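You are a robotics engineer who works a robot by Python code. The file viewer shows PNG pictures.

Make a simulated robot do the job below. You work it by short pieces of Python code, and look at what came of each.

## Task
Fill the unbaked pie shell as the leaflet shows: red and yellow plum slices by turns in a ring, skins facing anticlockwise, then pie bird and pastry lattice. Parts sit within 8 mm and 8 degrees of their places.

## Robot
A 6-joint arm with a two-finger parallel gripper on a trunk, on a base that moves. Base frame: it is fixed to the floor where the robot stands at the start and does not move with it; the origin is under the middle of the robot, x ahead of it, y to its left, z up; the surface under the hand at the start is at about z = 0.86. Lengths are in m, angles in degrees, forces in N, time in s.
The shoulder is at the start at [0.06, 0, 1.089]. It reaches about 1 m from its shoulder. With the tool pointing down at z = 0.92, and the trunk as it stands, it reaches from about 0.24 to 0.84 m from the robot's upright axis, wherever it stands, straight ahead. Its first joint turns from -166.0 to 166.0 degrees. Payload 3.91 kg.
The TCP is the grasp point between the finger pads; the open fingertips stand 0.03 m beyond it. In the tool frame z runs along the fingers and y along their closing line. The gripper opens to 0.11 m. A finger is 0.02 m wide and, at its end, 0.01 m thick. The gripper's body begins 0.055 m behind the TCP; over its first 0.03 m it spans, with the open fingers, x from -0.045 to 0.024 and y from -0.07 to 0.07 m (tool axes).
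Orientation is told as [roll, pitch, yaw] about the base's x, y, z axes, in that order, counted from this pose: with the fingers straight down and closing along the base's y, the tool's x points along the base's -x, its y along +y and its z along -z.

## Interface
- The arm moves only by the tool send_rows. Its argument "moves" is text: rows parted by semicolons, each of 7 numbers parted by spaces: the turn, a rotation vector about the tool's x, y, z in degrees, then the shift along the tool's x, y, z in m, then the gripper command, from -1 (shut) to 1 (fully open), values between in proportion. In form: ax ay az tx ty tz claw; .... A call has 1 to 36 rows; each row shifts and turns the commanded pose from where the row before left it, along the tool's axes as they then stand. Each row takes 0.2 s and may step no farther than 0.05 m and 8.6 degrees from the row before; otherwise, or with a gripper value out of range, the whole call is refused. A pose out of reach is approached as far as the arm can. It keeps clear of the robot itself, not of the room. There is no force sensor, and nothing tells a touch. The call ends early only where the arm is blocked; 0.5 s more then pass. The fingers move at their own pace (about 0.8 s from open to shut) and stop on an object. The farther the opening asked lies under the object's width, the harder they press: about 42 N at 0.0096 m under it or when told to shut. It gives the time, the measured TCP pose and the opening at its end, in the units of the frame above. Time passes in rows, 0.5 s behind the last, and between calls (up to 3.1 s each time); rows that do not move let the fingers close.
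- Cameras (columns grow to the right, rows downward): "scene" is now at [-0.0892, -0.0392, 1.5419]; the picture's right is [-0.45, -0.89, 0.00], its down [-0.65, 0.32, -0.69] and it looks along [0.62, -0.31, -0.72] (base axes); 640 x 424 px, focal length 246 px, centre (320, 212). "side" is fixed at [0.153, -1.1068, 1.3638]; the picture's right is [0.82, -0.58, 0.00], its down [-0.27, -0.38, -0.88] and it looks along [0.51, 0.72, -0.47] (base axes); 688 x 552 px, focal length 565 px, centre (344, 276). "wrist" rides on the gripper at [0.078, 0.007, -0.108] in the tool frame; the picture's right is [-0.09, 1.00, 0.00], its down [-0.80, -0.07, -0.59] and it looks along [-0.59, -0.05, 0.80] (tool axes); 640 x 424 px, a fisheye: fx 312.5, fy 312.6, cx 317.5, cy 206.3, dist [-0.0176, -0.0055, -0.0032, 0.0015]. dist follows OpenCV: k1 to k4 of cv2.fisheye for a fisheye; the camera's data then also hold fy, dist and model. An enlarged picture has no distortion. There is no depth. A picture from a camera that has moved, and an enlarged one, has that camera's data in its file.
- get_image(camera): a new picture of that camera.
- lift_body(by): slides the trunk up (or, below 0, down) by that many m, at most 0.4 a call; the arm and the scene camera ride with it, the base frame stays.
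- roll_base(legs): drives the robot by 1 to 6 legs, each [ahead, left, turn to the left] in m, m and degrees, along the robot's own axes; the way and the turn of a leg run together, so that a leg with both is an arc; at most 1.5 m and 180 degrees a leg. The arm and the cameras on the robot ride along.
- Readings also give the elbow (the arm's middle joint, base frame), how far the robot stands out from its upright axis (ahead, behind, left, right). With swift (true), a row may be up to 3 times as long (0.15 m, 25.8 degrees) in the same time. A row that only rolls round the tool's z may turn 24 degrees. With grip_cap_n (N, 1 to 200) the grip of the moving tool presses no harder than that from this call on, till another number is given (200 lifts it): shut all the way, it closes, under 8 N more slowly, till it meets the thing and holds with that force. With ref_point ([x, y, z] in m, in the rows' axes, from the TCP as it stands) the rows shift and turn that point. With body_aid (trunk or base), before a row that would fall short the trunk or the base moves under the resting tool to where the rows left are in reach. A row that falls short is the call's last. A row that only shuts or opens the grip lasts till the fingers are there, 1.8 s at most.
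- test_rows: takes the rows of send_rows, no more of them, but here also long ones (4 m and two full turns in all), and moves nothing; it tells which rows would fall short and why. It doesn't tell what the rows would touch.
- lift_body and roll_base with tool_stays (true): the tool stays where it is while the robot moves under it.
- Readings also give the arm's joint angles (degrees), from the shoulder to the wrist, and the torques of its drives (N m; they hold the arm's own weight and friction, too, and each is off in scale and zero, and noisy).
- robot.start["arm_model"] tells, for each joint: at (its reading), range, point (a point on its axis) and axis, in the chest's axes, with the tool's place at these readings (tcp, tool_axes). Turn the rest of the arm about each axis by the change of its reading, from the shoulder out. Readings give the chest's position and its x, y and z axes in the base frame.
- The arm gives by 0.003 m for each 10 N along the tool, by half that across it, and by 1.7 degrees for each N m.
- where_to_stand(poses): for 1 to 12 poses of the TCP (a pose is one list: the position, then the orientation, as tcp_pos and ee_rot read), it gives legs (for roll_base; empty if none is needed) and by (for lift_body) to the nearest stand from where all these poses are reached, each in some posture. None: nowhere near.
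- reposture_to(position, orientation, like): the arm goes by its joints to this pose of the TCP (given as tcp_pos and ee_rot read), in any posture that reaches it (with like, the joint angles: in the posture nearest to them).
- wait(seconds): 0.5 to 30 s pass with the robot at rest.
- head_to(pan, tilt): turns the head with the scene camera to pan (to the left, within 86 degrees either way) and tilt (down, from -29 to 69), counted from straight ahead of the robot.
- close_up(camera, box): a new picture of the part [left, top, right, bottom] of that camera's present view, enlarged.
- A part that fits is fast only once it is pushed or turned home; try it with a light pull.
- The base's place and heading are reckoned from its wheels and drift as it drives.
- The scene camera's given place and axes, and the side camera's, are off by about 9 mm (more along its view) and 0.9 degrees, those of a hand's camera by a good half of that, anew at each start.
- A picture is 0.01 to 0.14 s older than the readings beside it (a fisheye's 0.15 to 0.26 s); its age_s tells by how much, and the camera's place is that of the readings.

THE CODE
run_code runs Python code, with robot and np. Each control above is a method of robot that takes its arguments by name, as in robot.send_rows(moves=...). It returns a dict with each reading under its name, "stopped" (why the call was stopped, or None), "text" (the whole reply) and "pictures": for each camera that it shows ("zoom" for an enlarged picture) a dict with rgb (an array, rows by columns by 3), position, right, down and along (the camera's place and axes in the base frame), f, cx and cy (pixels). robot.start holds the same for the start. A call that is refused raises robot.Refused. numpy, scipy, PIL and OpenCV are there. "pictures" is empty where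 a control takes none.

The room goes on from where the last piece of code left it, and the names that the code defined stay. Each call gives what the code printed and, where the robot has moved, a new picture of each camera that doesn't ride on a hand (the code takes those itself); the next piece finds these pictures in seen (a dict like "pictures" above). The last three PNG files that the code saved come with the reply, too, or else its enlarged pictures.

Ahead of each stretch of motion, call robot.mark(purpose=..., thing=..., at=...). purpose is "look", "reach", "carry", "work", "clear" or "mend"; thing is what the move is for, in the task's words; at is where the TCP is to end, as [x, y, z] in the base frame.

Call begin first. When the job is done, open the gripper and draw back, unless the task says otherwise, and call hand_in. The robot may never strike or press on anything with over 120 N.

Request:
begin()

```text
The code runs in /workdir/runs/start0.
t: 0.0
tcp_pos: [0.4963, 0.105, 1.1457]
ee_rot: [0.0, 0.1, 0.0]
gripper_width: 0.1099
joint angles: [-21.7, 22.0, 0.0, 85.5, 0.0, 72.5, 21.7]
joint torques: [0.72, -15.83, -1.67, -9.23, -0.98, 0.12, -0.05]
elbow: [0.1687, 0.0423, 1.5067]
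trunk travel left (down, up): [-0.504, 0.036]
robot x, y, heading: [-0.0002, -0.0011, -0.1]
stands out: [0.544, 0.28, 0.28, 0.28]
chest position: [0.0012, 0.0006, 1.0892]
chest axes: [[1.0, 0.0, -0.0008], [0.0, 1.0, -0.0004], [0.0008, 0.0004, 1.0]]
head pan, tilt: [-26.6, 46.3]
at 0 s; pictures: scene, side
```

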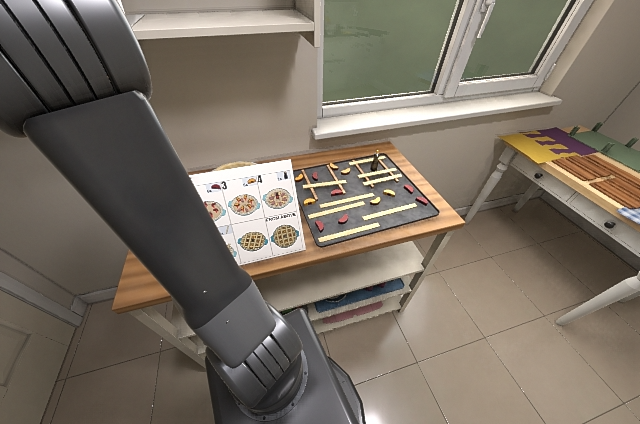

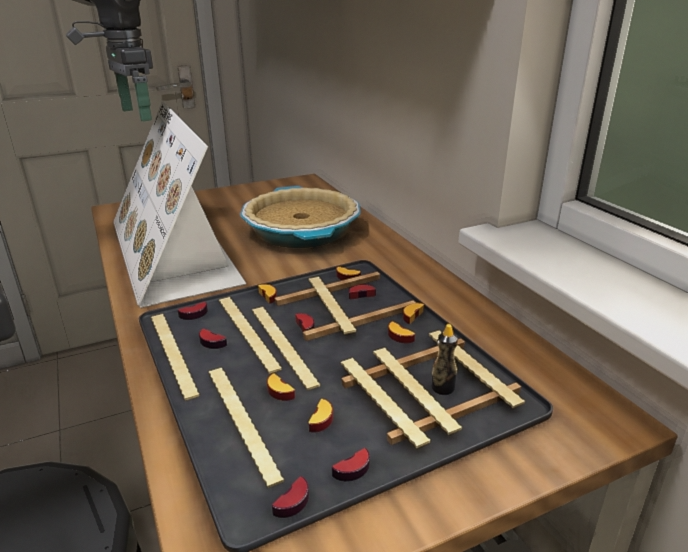

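```python
import pickle, json
print(robot.start.keys())
for k,v in robot.start.items():
    if k not in ('pictures','text'): print(k, v)
for c,p in robot.start['pictures'].items():
    print(c,{k:v for k,v in p.items() if k!='rgb'})
r=robot.close_up(camera='scene', box=[185,150,315,270])
print(r['text'])
r=robot.close_up(camera='side', box=[100,95,260,310])
r=robot.get_image(camera='wrist')
print(r['text']); print({k:v for k,v in r['pictures']['wrist'].items() if k!='rgb'})
from PIL import Image
Image.fromarray(r['pictures']['wrist']['rgb']).save('w0.png')
```

```text
dict_keys(['stopped', 'text', 't', 'tcp_pos', 'ee_rot', 'gripper_width', 'joint angles', 'joint torques', 'elbow', 'trunk travel left (down, up)', 'robot x, y, heading', 'stands out', 'chest position', 'chest axes', 'head pan, tilt', 'pictures', 'arm_model'])
stopped None
t 0.0
tcp_pos [0.4963, 0.105, 1.1457]
ee_rot [0.0, 0.1, 0.0]
gripper_width 0.1099
joint angles [-21.7, 22.0, 0.0, 85.5, 0.0, 72.5, 21.7]
joint torques [0.72, -15.83, -1.67, -9.23, -0.98, 0.12, -0.05]
elbow [0.1687, 0.0423, 1.5067]
trunk travel left (down, up) [-0.504, 0.036]
robot x, y, heading [-0.0002, -0.0011, -0.1]
stands out [0.544, 0.28, 0.28, 0.28]
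chest position [0.0012, 0.0006, 1.0892]
chest axes [[1.0, 0.0, -0.0008], [0.0, 1.0, -0.0004], [0.0008, 0.0004, 1.0]]
head pan, tilt [-26.6, 46.3]
arm_model {'at': [-21.68, 22.04, 0.0, 85.49, 0.0, 72.46, 21.68], 'range': [[-164.0, 164.0], [-84.0, 118.0], [0.0, 0.0], [2.0, 152.0], [-164.0, 164.0], [-115.0, 115.0], [-172.0, 172.0]], 'point': [[0.0593, -0.0004, -0.1798], [0.0592, -0.0004, 0.0002], [0.1041, 0.0174, 0.1198], [0.1658, 0.0419, 0.4176], [0.2539, 0.0769, 0.3353], [0.4949, 0.1027, 0.2617], [0.495, 0.1027, 0.1917]], 'axis': [[0.0008, 0.0004, -1.0], [-0.3694, 0.9293, 0.0001], [0.0, 0.0, 0.0], [-0.3694, 0.9293, 0.0001], [0.8863, 0.3523, -0.3005], [-0.3694, 0.9293, 0.0], [0.0007, 0.0003, -1.0]], 'slides': [False, False, False, False, False, False, False], 'tcp': [0.4951, 0.1028, 0.0567], 'tool_axes': [[-1.0, 0.0001, -0.0007], [0.0001, 1.0, 0.0003], [0.0007, 0.0003, -1.0]]}
scene {'position': array([-0.0892, -0.0392,  1.5419]), 'right': array([-4.470e-01, -8.945e-01,  7.000e-04]), 'down': array([-0.6478,  0.3232, -0.6899]), 'along': array([ 0.6169, -0.3089, -0.7239]), 'f': 246.5, 'cx': 320.0, 'cy': 212.0, 'age_s': 0.046}
wrist {'position': array([0.4206, 0.1103, 1.2538]), 'right': array([ 0.0888,  0.996 , -0.0023]), 'down': array([ 0.8018, -0.07  ,  0.5935]), 'along': array([ 0.591 , -0.0545, -0.8048]), 'f': 312.5, 'cx': 317.5, 'cy': 206.3, 'fy': 312.6, 'dist': array([-0.0176, -0.0055, -0.0032,  0.0015]), 'model': 'fisheye', 'age_s': 0.22}
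side {'position': array([ 0.153 , -1.1068,  1.3638]), 'right': array([ 0.8153, -0.579 ,  0.    ]), 'down': array([-0.2701, -0.3803, -0.8846]), 'along': array([ 0.5122,  0.7212, -0.4664]), 'f': 564.7, 'cx': 344.0, 'cy': 276.0, 'age_s': 0.063}
3.53 times; it has an f, cx and cy of its own
taken
{'position': array([0.4206, 0.1103, 1.2538]), 'right': array([ 0.0888,  0.996 , -0.0023]), 'down': array([ 0.8018, -0.07  ,  0.5935]), 'along': array([ 0.591 , -0.0545, -0.8048]), 'f': 312.5, 'cx': 317.5, 'cy': 206.3, 'fy': 312.6, 'dist': array([-0.0176, -0.0055, -0.0032,  0.0015]), 'model': 'fisheye', 'age_s': 0.22}
at 0 s; pictures: w0.png
```

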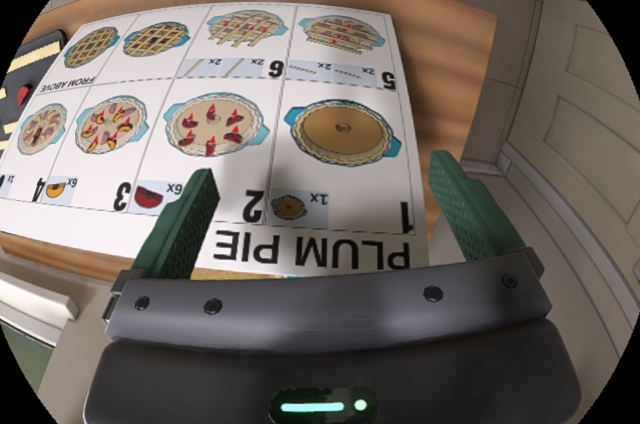

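```python
def cu(cam, box, name, rot=False):
    r=robot.close_up(camera=cam, box=box)
    p=r['pictures']['zoom']
    im=Image.fromarray(p['rgb'])
    if rot: im=im.rotate(180)
    im.save(name)
    print(name, r['text'], p['rgb'].shape)
    return p
z1=cu('wrist',[150,70,420,250],'a.png',True)
z2=cu('wrist',[0,70,200,220],'b.png',True)
z3=cu('wrist',[170,0,410,100],'c.png',True)
```

```text
a.png 2.01 times; it has an f, cx and cy of its own (640, 640, 3)
b.png 0.92 times; it has an f, cx and cy of its own (640, 640, 3)
c.png 2.06 times; it has an f, cx and cy of its own (640, 640, 3)
at 0 s; pictures: a.png, b.png, c.png
```

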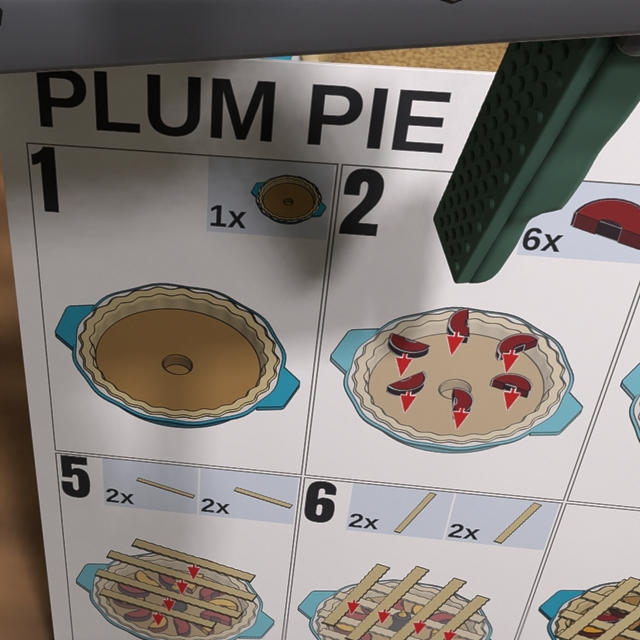

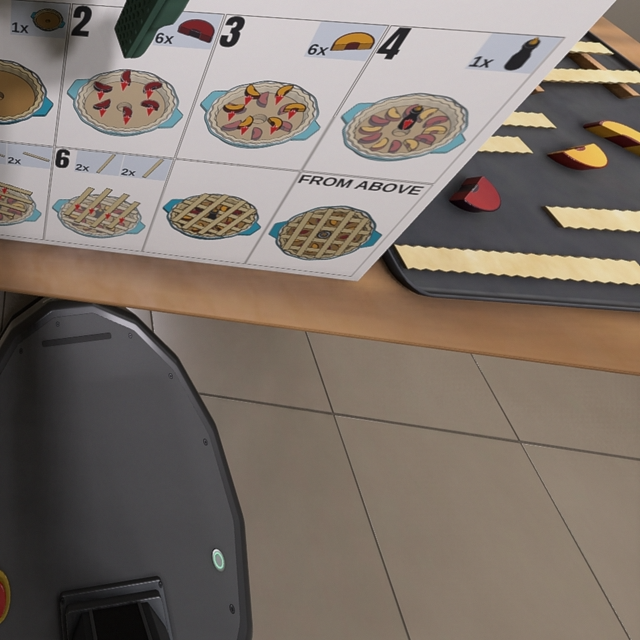

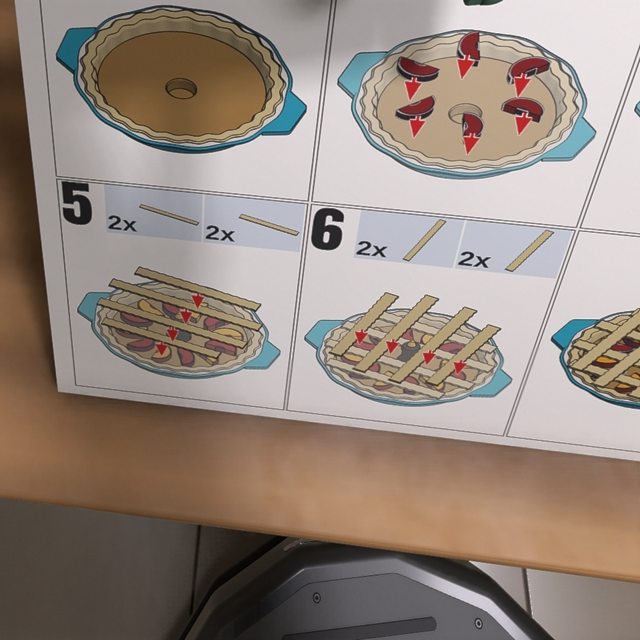

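```python
z=cu('wrist',[165,85,275,170],'a.png',True)
z=cu('wrist',[75,90,155,160],'b.png',True)
z=cu('wrist',[60,22,122,72],'c.png',True)
```

```text
a.png 4.75 times; it has an f, cx and cy of its own (640, 640, 3)
b.png 4.09 times; it has an f, cx and cy of its own (640, 640, 3)
c.png 3.44 times; it has an f, cx and cy of its own (640, 640, 3)
at 0 s; pictures: a.png, b.png, c.png
```

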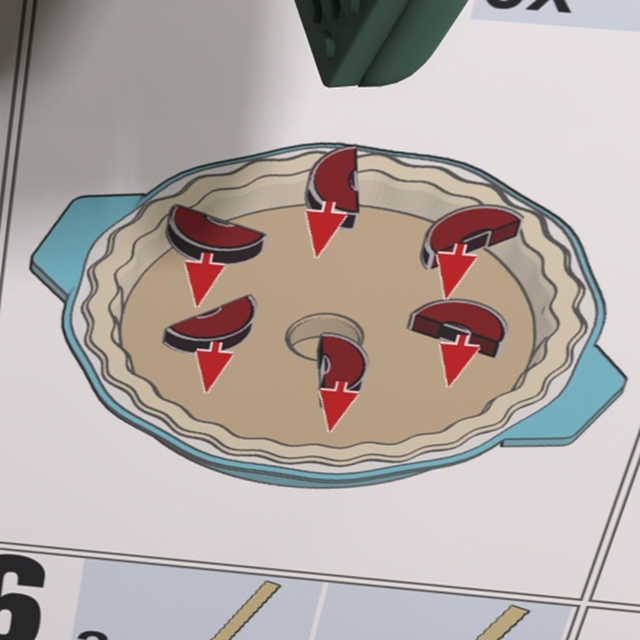

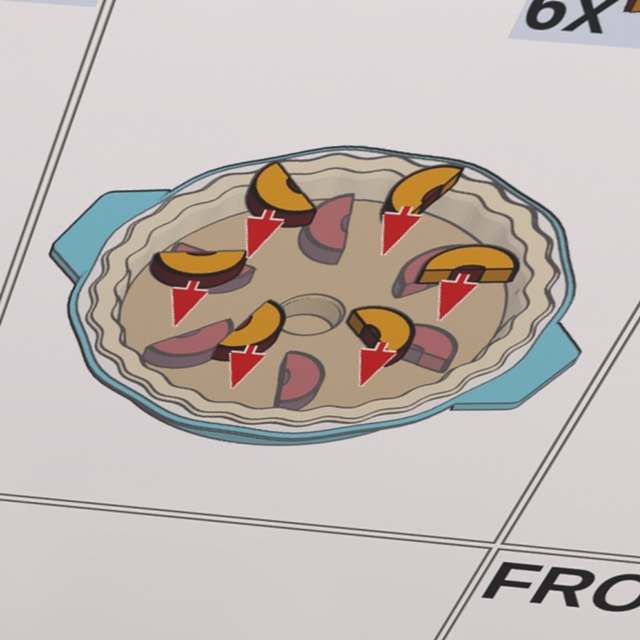

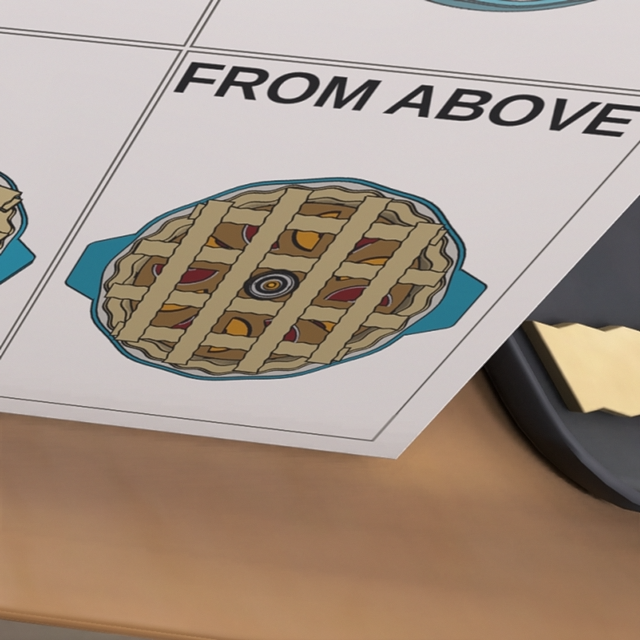

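```python
z=cu('scene',[265,218,305,255],'a.png')
z=cu('scene',[228,180,298,255],'b.png')
z=cu('wrist',[280,8,392,95],'c.png',True)
```

```text
a.png 11.46 times; it has an f, cx and cy of its own (424, 640, 3)
b.png 5.65 times; it has an f, cx and cy of its own (424, 640, 3)
c.png 4.78 times; it has an f, cx and cy of its own (640, 640, 3)
at 0 s; pictures: a.png, b.png, c.png
```

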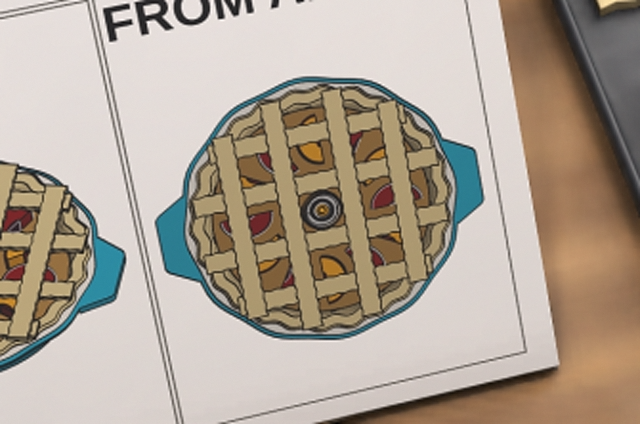

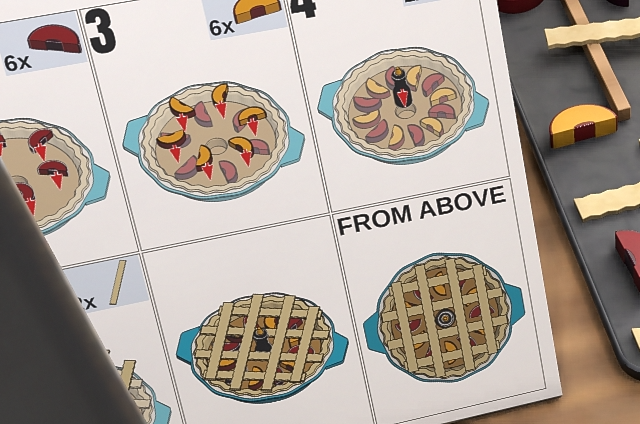

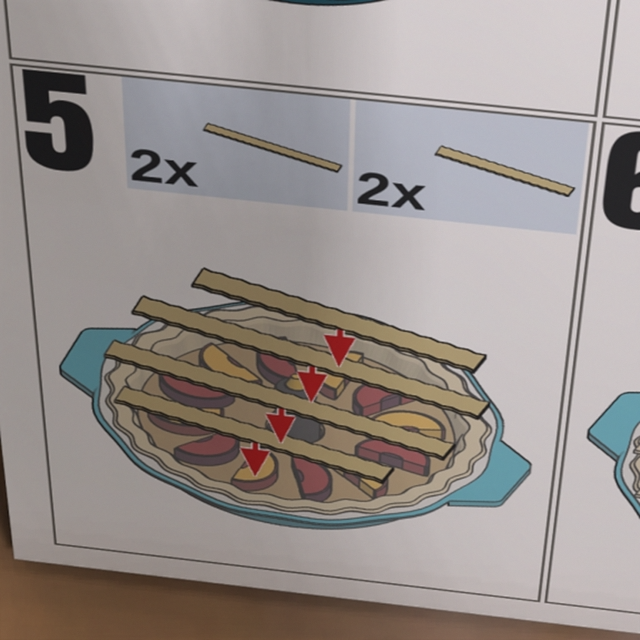

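```python
z=cu('side',[230,170,370,260],'a.png')
z=cu('side',[130,250,380,450],'b.png')
z=cu('side',[300,270,560,500],'c.png')
```

```text
a.png 4.91 times; it has an f, cx and cy of its own (552, 688, 3)
b.png 2.75 times; it has an f, cx and cy of its own (552, 688, 3)
c.png 2.40 times; it has an f, cx and cy of its own (552, 688, 3)
at 0 s; pictures: a.png, b.png, c.png
```

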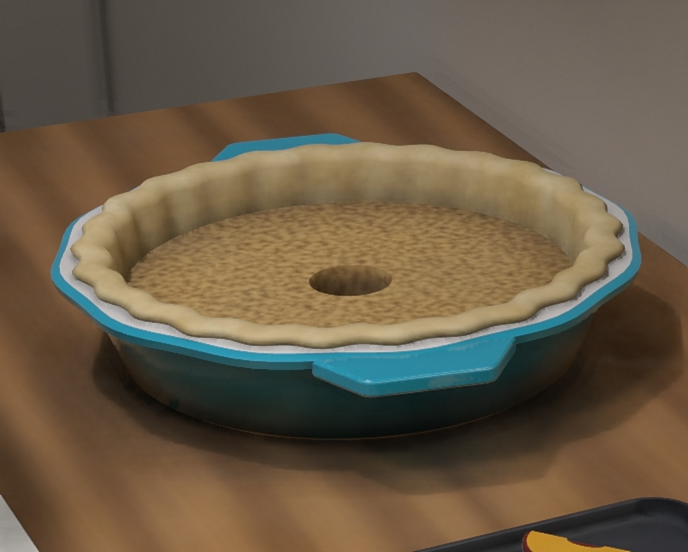

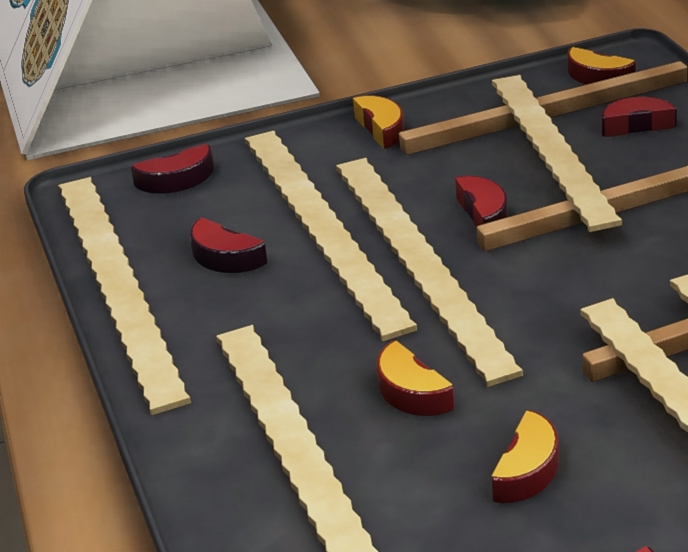

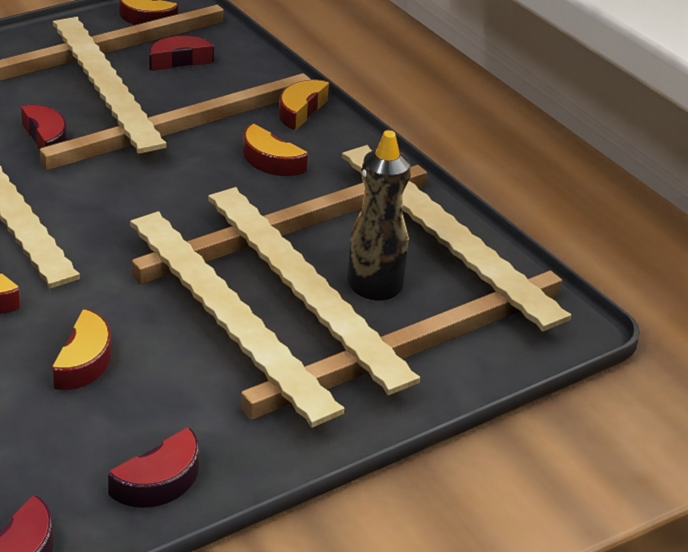

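```python
z=cu('scene',[290,145,445,250],'a.png')
z=cu('scene',[259,180,299,215],'b.png')
z=cu('wrist',[185,5,295,85],'c.png',True)
```

```text
a.png 4.04 times; it has an f, cx and cy of its own (424, 640, 3)
b.png 12.12 times; it has an f, cx and cy of its own (424, 640, 3)
c.png 4.37 times; it has an f, cx and cy of its own (640, 640, 3)
at 0 s; pictures: a.png, b.png, c.png
```

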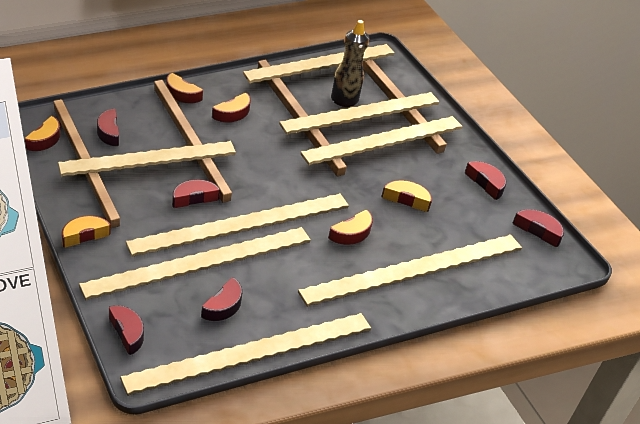

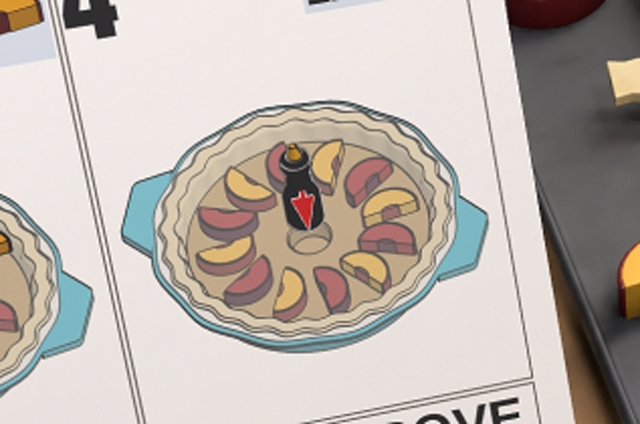

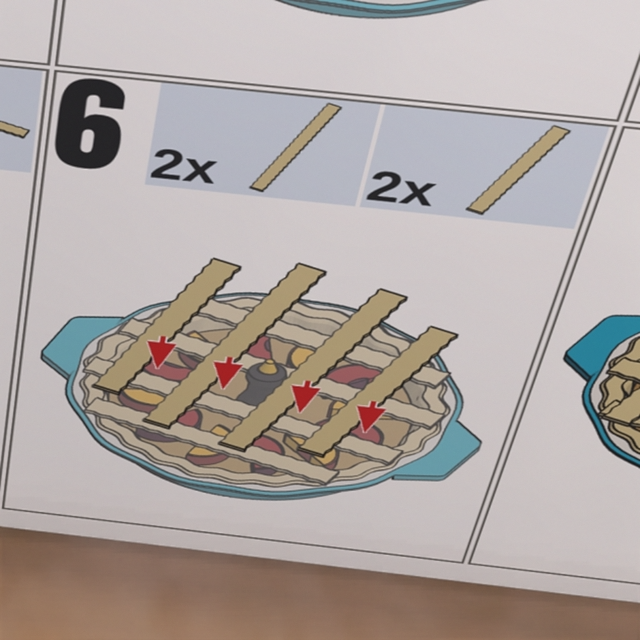

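```python
import cv2
from scipy.spatial.transform import Rotation as Rot
def camR(p): return np.array([p['right'],p['down'],p['along']],float)
def proj(p,X):
    X=np.asarray(X,float)
    c=(X-np.asarray(p['position']))@camR(p).T
    if p.get('model')=='fisheye':
        r=np.hypot(c[...,0],c[...,1]); th=np.arctan2(r,c[...,2]); k=p['dist']
        thd=th*(1+k[0]*th**2+k[1]*th**4+k[2]*th**6+k[3]*th**8)
        s=thd/np.maximum(r,1e-12)
        return np.stack([p['f']*c[...,0]*s+p['cx'],p['fy']*c[...,1]*s+p['cy']],-1)
    return np.stack([p['f']*c[...,0]/c[...,2]+p['cx'],p['f']*c[...,1]/c[...,2]+p['cy']],-1)
def ray(p,uv):
    uv=np.asarray(uv,float)
    if p.get('model')=='fisheye':
        x=(uv[...,0]-p['cx'])/p['f']; y=(uv[...,1]-p['cy'])/p['fy']; thd=np.hypot(x,y); th=thd.copy(); k=p['dist']
        for _ in range(20): th=thd/(1+k[0]*th**2+k[1]*th**4+k[2]*th**6+k[3]*th**8)
        s=np.sin(th)/np.maximum(thd,1e-12)
        d=np.stack([x*s,y*s,np.cos(th)],-1)
    else:
        d=np.stack([(uv[...,0]-p['cx'])/p['f'],(uv[...,1]-p['cy'])/p['f'],np.ones(uv.shape[:-1])],-1)
    d=d@np.linalg.inv(camR(p)).T
    return d/np.linalg.norm(d,axis=-1,keepdims=True)
def onz(p,uv,z):
    d=ray(p,uv); o=np.asarray(p['position'])
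    return o+d*((z-o[2])/d[...,2])[...,None]
def tri(obs):
    A=np.zeros((3,3));b=np.zeros(3)
    for p,uv in obs:
        d=ray(p,uv);M=np.eye(3)-np.outer(d,d);A+=M;b+=M@p['position']
    X=np.linalg.solve(A,b)
    return X,[np.linalg.norm((np.eye(3)-np.outer(ray(p,uv),ray(p,uv)))@(X-p['position'])) for p,uv in obs]
def ortho(ps,x0,x1,y0,y1,z,res=0.0005,grid=0.05):
    # picture: up = +x, left = +y
    xs=np.arange(x1,x0,-res); ys=np.arange(y1,y0,-res)
    X=np.stack(np.broadcast_arrays(xs[:,None],ys[None,:],z),-1)
    out=np.zeros(X.shape[:2]+(3,),np.uint8)
    if isinstance(ps,dict): ps=[ps]
    for p in ps:
        uv=proj(p,X).astype(np.float32)
        h,w=p['rgb'].shape[:2]
        ok=(uv[...,0]>=0.5)&(uv[...,0]<w-0.5)&(uv[...,1]>=0.5)&(uv[...,1]<h-0.5)&((X-p['position'])@p['along']>0)
        im=cv2.remap(p['rgb'],uv[...,0]-0.5,uv[...,1]-0.5,cv2.INTER_LINEAR)
        out[ok]=im[ok]
    if grid:
        out=out.copy()
        for x in np.arange(np.ceil(x0/grid)*grid,x1,grid):
            i=int(round((x1-x)/res)); cv2.line(out,(0,i),(8,i),(0,255,255),1); cv2.putText(out,'%.2f'%x,(10,i+4),0,0.4,(0,255,255),1)
            for y in np.arange(np.ceil(y0/grid)*grid,y1,grid):
                j=int(round((y1-y)/res)); cv2.drawMarker(out,(j,i),(0,255,255),cv2.MARKER_CROSS,5,1)
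        for y in np.arange(np.ceil(y0/grid)*grid,y1,grid):
            j=int(round((y1-y)/res)); cv2.putText(out,'%.2f'%y,(j-16,12),0,0.4,(0,255,255),1)
    return out
def save(a,n): Image.fromarray(a).save(n)
def zoom(cam,box): return robot.close_up(camera=cam,box=[int(b) for b in box])['pictures']['zoom']
S0=robot.start['pictures']
sc_t=[zoom('scene',[x,y,x+100,y+66]) for x in (280,360) for y in (140,190)]
sd_t=[zoom('side',[x,y,x+170,y+136]) for x in (120,260,400) for y in (160,280,400)]
print({k:v for k,v in sc_t[0].items() if k!='rgb'})
save(ortho([S0['scene']]+sc_t,0.35,0.95,-0.7,0.3,0.865,0.001),'a.png')
save(ortho([S0['side']]+sd_t,0.35,0.95,-0.7,0.3,0.865,0.001),'b.png')
```

```text
{'position': array([-0.0892, -0.0392,  1.5419]), 'right': array([-4.470e-01, -8.945e-01,  7.000e-04]), 'down': array([-0.6478,  0.3232, -0.6899]), 'along': array([ 0.6169, -0.3089, -0.7239]), 'f': 1577.9, 'cx': 256.0, 'cy': 461.6, 'age_s': 0.046}
at 0 s; pictures: a.png, b.png
```

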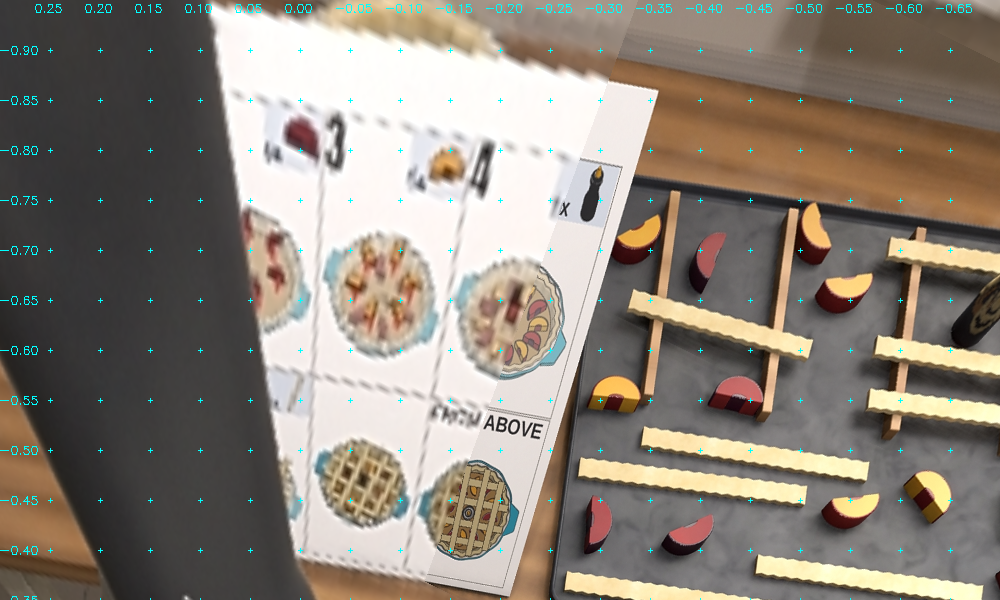

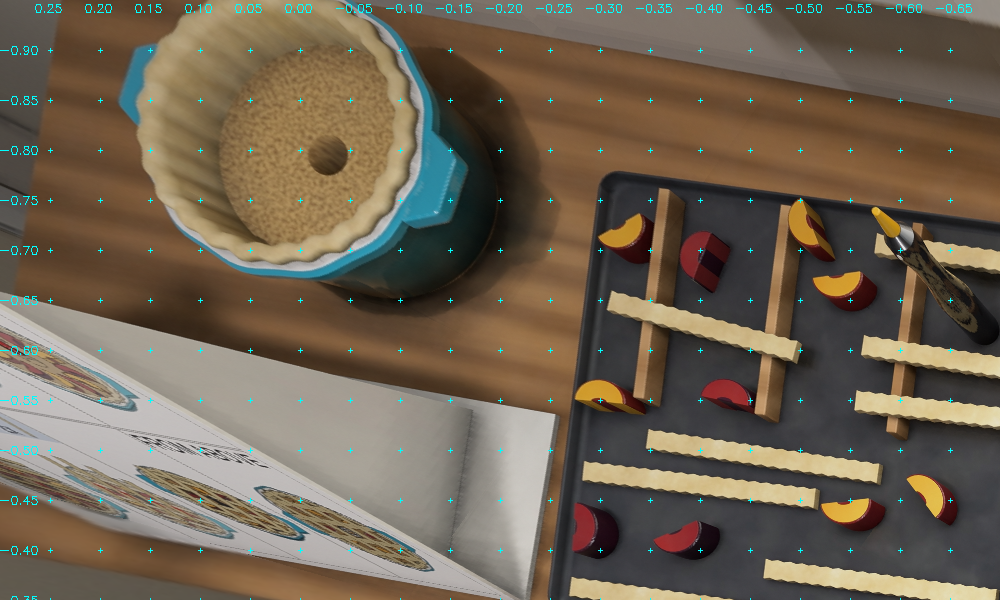

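```python
save(ortho([S0['scene']]+sc_t,0.1,1.0,-1.0,0.5,0.86,0.0015,0.1),'a.png')
save(ortho([S0['side']]+sd_t,0.1,1.0,-1.0,0.5,0.86,0.0015,0.1),'b.png')
print('top right', tri([(S0['scene'],(291,159.5)),(S0['side'],(207.5,147))]))
print('bot right', tri([(S0['scene'],(305.5,250)),(S0['side'],(139,305))]))
z=cu('side',[50,0,250,160],'c.png')
```

```text
top right (array([ 0.49858463, -0.2375518 ,  1.12156364]), [np.float64(0.0002023793709547342), np.float64(0.00020237937095501818)])
bot right (array([ 0.35402623, -0.20846786,  0.86077001]), [np.float64(0.002087842600045499), np.float64(0.0020878426000455583)])
c.png 3.44 times; it has an f, cx and cy of its own (552, 688, 3)
at 0 s; pictures: a.png, b.png, c.png
```

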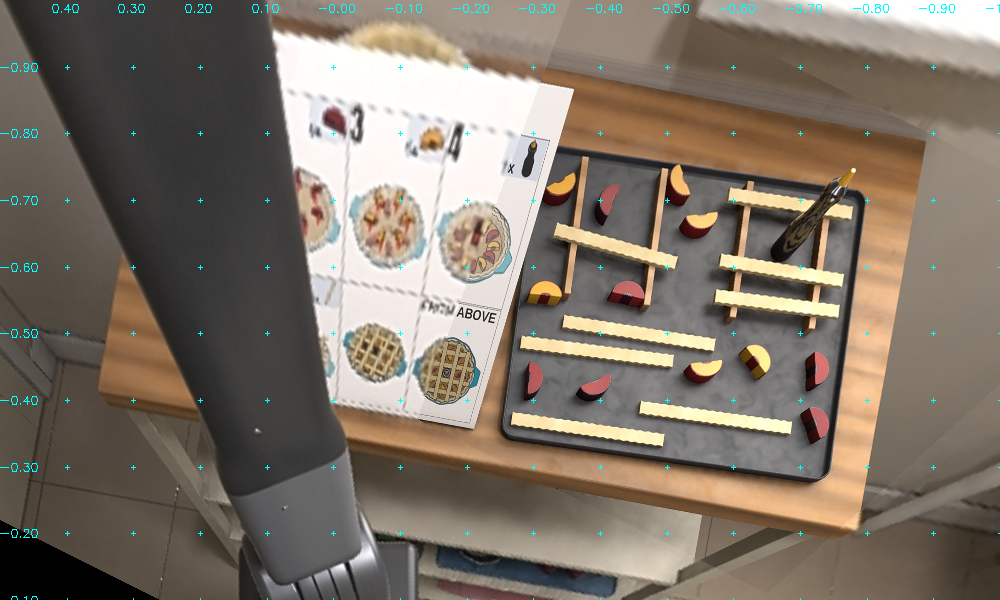

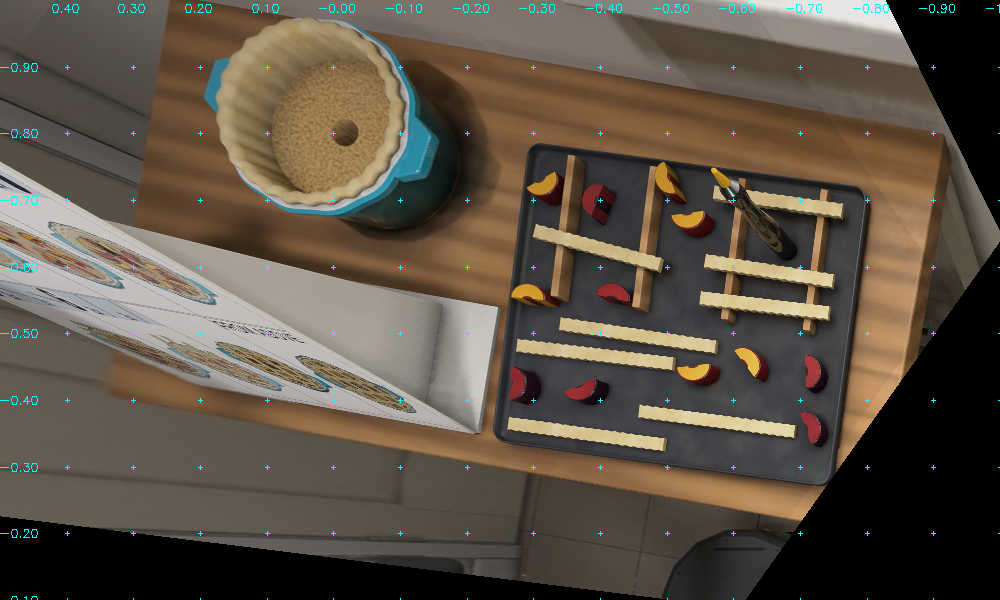

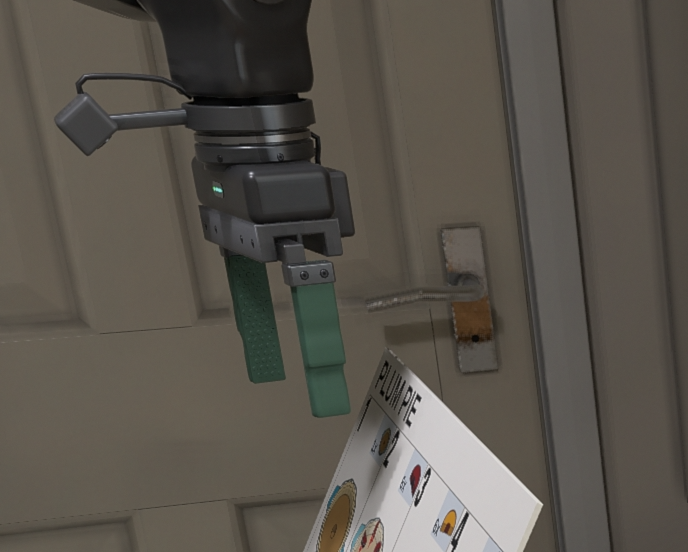

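```python
z=cu('scene',[250,220,490,424],'a.png')
z=cu('scene',[90,230,300,424],'b.png')
z=cu('side',[0,400,200,552],'c.png')
poses=[[0.83,-0.05,0.91,0,0,0],[0.695,-0.67,0.9,0,0,0],[0.365,-0.72,0.9,0,0,0],[0.355,-0.38,0.9,0,0,0],[0.76,0.0,0.92,0,0,0],[0.72,-0.51,0.9,0,0,0]]
print(robot.where_to_stand(poses=poses))
```

```text
a.png 2.08 times; it has an f, cx and cy of its own (424, 640, 3)
b.png 2.19 times; it has an f, cx and cy of its own (424, 640, 3)
c.png 3.44 times; it has an f, cx and cy of its own (552, 688, 3)
{'stopped': None, 'text': 'legs: None\nby: None', 'legs': None, 'by': None, 'pictures': {}}
at 0 s; pictures: scene, side, a.png, b.png, c.png
```

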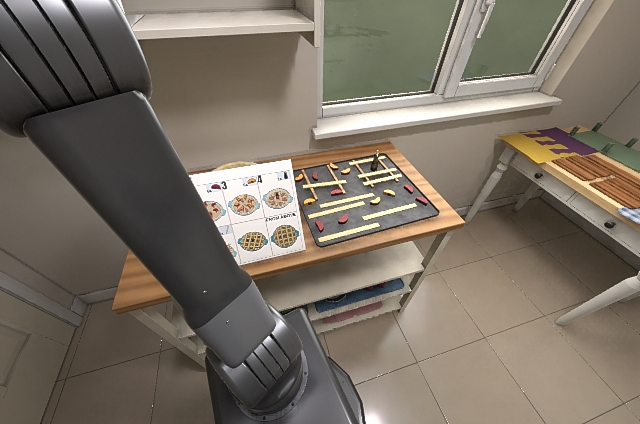

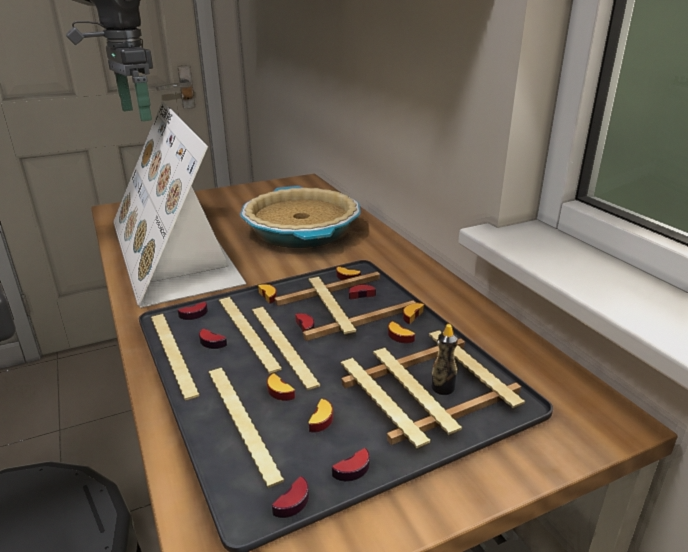

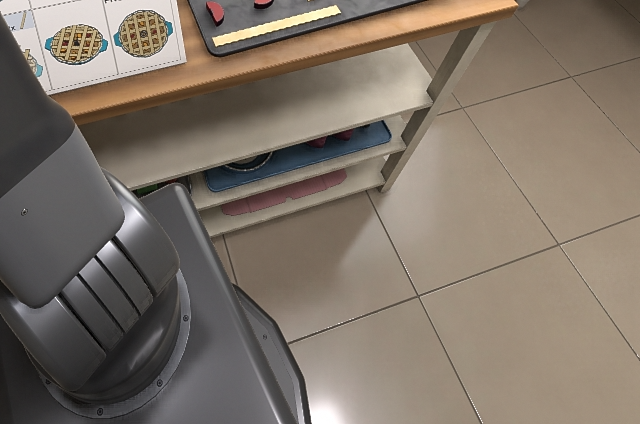

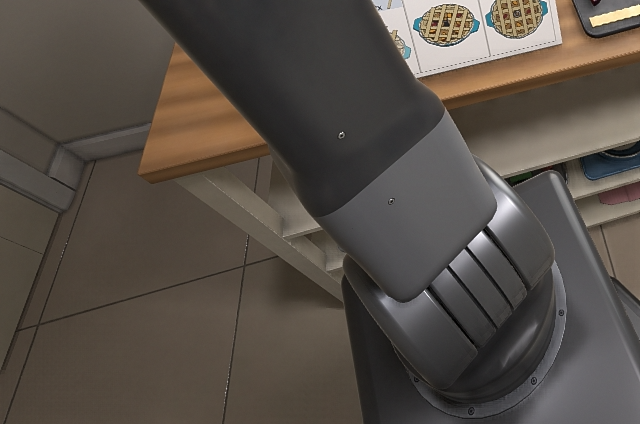

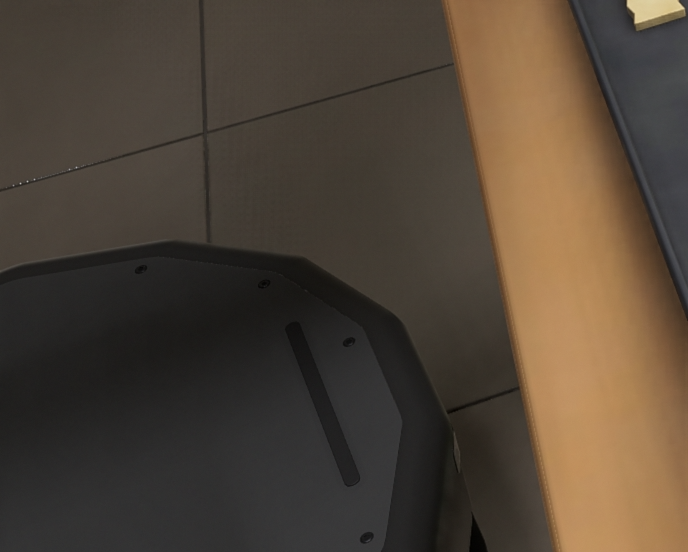

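```python
za=zoom('scene',[250,220,490,424])
th=np.radians(-9.5); U=np.array([np.cos(th),np.sin(th),0]); V=np.array([-np.sin(th),np.cos(th),0])
def uv_(X): return np.round([X@U,X@V,X[2]],3)
for q in [(381,191),(390,192)]:
    X=onz(za,q,0); print('foot',X,uv_(X))
for q in [(515,8),(300,68),(70,118)]:
    X=onz(za,q,0.86); print('edge',X,uv_(X))
for q in [(172,183),(186,186)]:
  for z in (0.85,0.9): print('platform',onz(za,q,z))
zs=zoom('side',[0,400,200,552])
for q in [(170,241),(305,258),(402,320),(452,424)]:
  for z in (0.2,0.3): X=onz(zs,q,z); print('base',z,X.round(3),np.hypot(X[0],X[1]).round(3))
zp=zoom('side',[230,170,370,260])
for z in (0.88,0.89,0.9,0.91,0.92):
    print(z,'hole',onz(zp,(350,280),z).round(4),'rimL',onz(zp,(52,272),z).round(3),'rimR',onz(zp,(640,255),z).round(3), 'near',onz(zp,(350,362),z).round(3))
# reach tests
for d in (0.30,0.32,0.34,0.35,0.36,0.37):
    r=robot.test_rows(moves=f"0 0 0 {-d-0.0037} -0.105 0.245 1"); print(d+0.5, r['text'])
```

```text
foot [ 0.23445065 -0.75511105  0.        ] [ 0.356 -0.706  0.   ]
foot [ 0.2200274 -0.7773095  0.       ] [ 0.345 -0.73   0.   ]
edge [ 0.2037001  -0.77383449  0.86      ] [ 0.329 -0.73   0.86 ]
edge [ 0.26630615 -0.36639263  0.86      ] [ 0.323 -0.317  0.86 ]
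edge [ 0.34328453 -0.01577     0.86      ] [0.341 0.041 0.86 ]
platform [ 0.19170865 -0.11305699  0.85      ]
platform [ 0.17140885 -0.10771974  0.9       ]
platform [ 0.17946413 -0.12841171  0.85      ]
platform [ 0.16004917 -0.12196484  0.9       ]
base 0.2 [0.15  0.274 0.2  ] 0.312
base 0.3 [0.15  0.155 0.3  ] 0.216
base 0.2 [0.233 0.194 0.2  ] 0.303
base 0.3 [0.226 0.082 0.3  ] 0.24
base 0.2 [0.277 0.087 0.2  ] 0.29
base 0.3 [ 0.266 -0.015  0.3  ] 0.267
base 0.2 [ 0.279 -0.029  0.2  ] 0.28
base 0.3 [ 0.268 -0.122  0.3  ] 0.294
0.88 hole [ 0.776  -0.0595  0.88  ] rimL [0.667 0.031 0.88 ] rimR [ 0.906 -0.112  0.88 ] near [ 0.725 -0.142  0.88 ]
0.89 hole [ 0.7631 -0.0812  0.89  ] rimL [0.656 0.007 0.89 ] rimR [ 0.89  -0.133  0.89 ] near [ 0.714 -0.162  0.89 ]
0.9 hole [ 0.7502 -0.1028  0.9   ] rimL [ 0.645 -0.016  0.9  ] rimR [ 0.875 -0.154  0.9  ] near [ 0.702 -0.182  0.9  ]
0.91 hole [ 0.7373 -0.1245  0.91  ] rimL [ 0.635 -0.04   0.91 ] rimR [ 0.859 -0.174  0.91 ] near [ 0.69  -0.202  0.91 ]
0.92 hole [ 0.7245 -0.1461  0.92  ] rimL [ 0.624 -0.063  0.92 ] rimR [ 0.844 -0.195  0.92 ] near [ 0.678 -0.222  0.92 ]
0.8 every row is in reach
0.8200000000000001 every row is in reach
0.8400000000000001 every row is in reach
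0.85 every row is in reach
0.86 would fall short: row 1 (row 1: joint 3 at its end (1 is at the shoulder); short by 0.011 m and 0.0 degrees; no clear posture reaches the last pose from here; it does with the base 0.1 m ahead and 0.0 to the left; it does with the tool turned by [21.0, -21.0, 0.0] degrees about the base axes; with body_aid the robot looks for a place from which the rows are in reach)
0.87 would fall short: row 1 (row 1: joint 3 at its end (1 is at the shoulder); short by 0.024 m and 0.0 degrees; no clear posture reaches the last pose from here; it does with the base 0.1 m ahead and 0.0 to the left; it does with the tool turned by [0.0, -30.0, 0.0] degrees about the base axes; with body_aid the robot looks for a place from which the rows are in reach)
at 0 s; pictures: scene, side, 039_zoom.png, 040_zoom.png, 041_zoom.png
```

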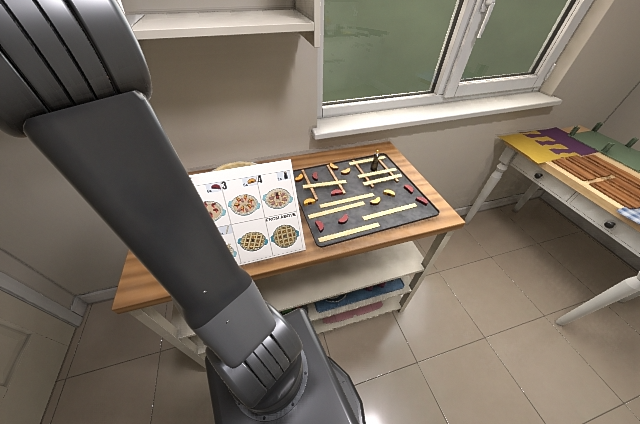

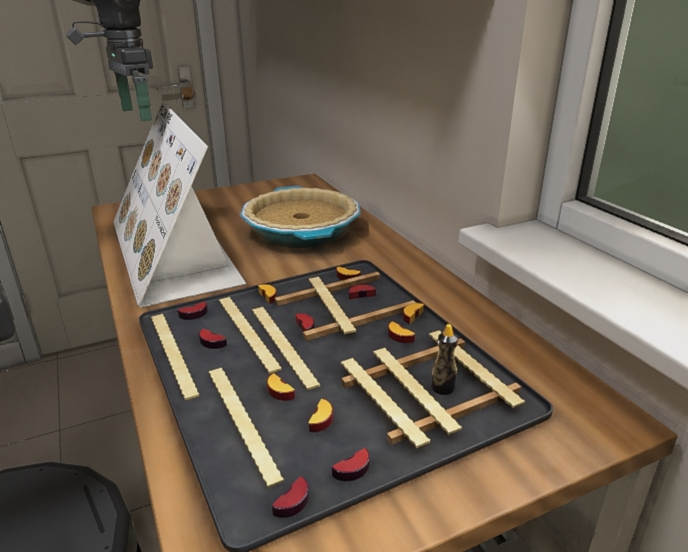

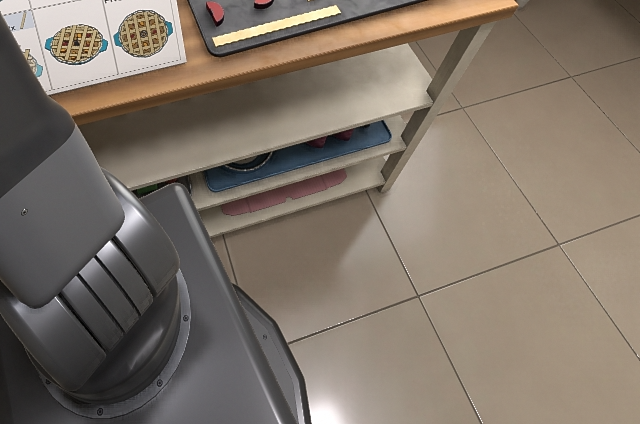

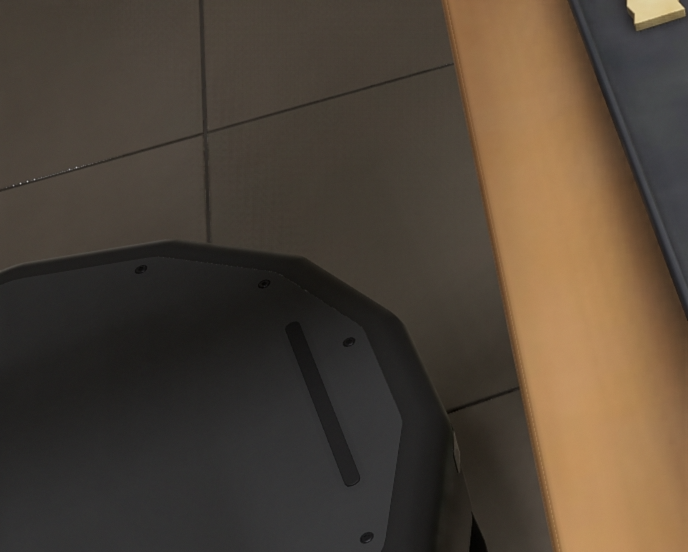

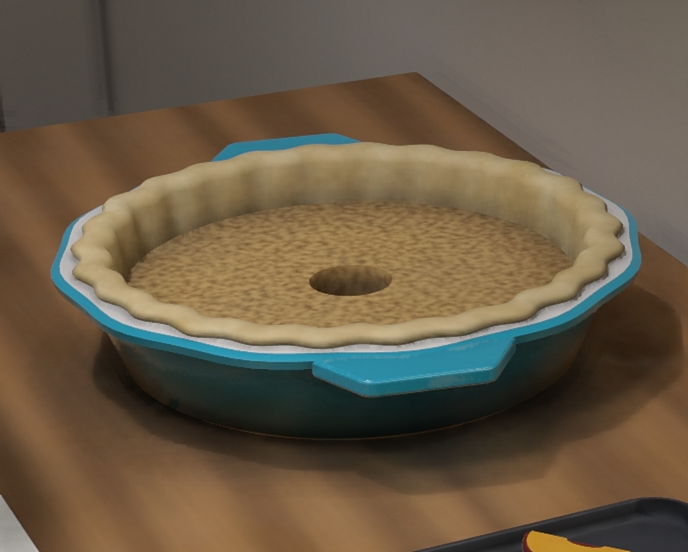

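```python
W0=robot.get_image(camera='wrist')['pictures']['wrist']
zs1=zoom('side',[100,95,220,215])
A=np.array([0.4986,-0.2376,1.1216]); B=np.array([0.354,-0.2085,0.8608])
print('TL',tri([(S0['side'],(163,101.5)),(W0,(428,274))]))
e2=(A-B)/np.linalg.norm(A-B); e1=-V-(-V@e2)*e2; e1/=np.linalg.norm(e1)
def plane_img(ps,O,e1,e2,a0,a1,b0,b1,res):
    a=np.arange(a0,a1,res); b=np.arange(b1,b0,-res)
    X=O+a[None,:,None]*e1+b[:,None,None]*e2
    out=np.zeros(X.shape[:2]+(3,),np.uint8)
    for p in ps:
        uv=proj(p,X).astype(np.float32); h,w=p['rgb'].shape[:2]
        ok=(uv[...,0]>=1)&(uv[...,0]<w-1)&(uv[...,1]>=1)&(uv[...,1]<h-1)&((X-p['position'])@p['along']>0)
        im=cv2.remap(p['rgb'],uv[...,0]-0.5,uv[...,1]-0.5,cv2.INTER_CUBIC); out[ok]=im[ok]
    return out
save(plane_img([W0],B,e1,e2,-0.45,0.02,-0.02,0.32,0.0005),'a.png')
LZ={}
LZ['above']=zoom('wrist',[70,30,112,66])
LZ['s4']=zoom('wrist',[22,105,66,152])
LZ['s3']=zoom('wrist',[80,98,146,152])
LZ['s2']=zoom('wrist',[168,90,268,160])
LZ['s1']=zoom('wrist',[285,95,402,170])
LZ['s5']=zoom('wrist',[298,12,386,60])
LZ['s6']=zoom('wrist',[206,8,288,54])
LZ['s7']=zoom('wrist',[125,20,190,60])
LZ['sc_above']=zoom('scene',[235,195,335,260])
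LZ['sc_top']=zoom('scene',[195,160,295,226])
save(plane_img([LZ['above']],B,e1,e2,-0.125,0.0,0.0,0.125,0.00015),'b.png')
save(plane_img([LZ['sc_above']],B,e1,e2,-0.125,0.0,0.0,0.125,0.00015),'c.png')
```

```text
TL (array([0.5709735 , 0.16781096, 1.12571463]), [np.float64(0.0029650867414628365), np.float64(0.0029650867414626396)])
at 0 s; pictures: a.png, b.png, c.png
```

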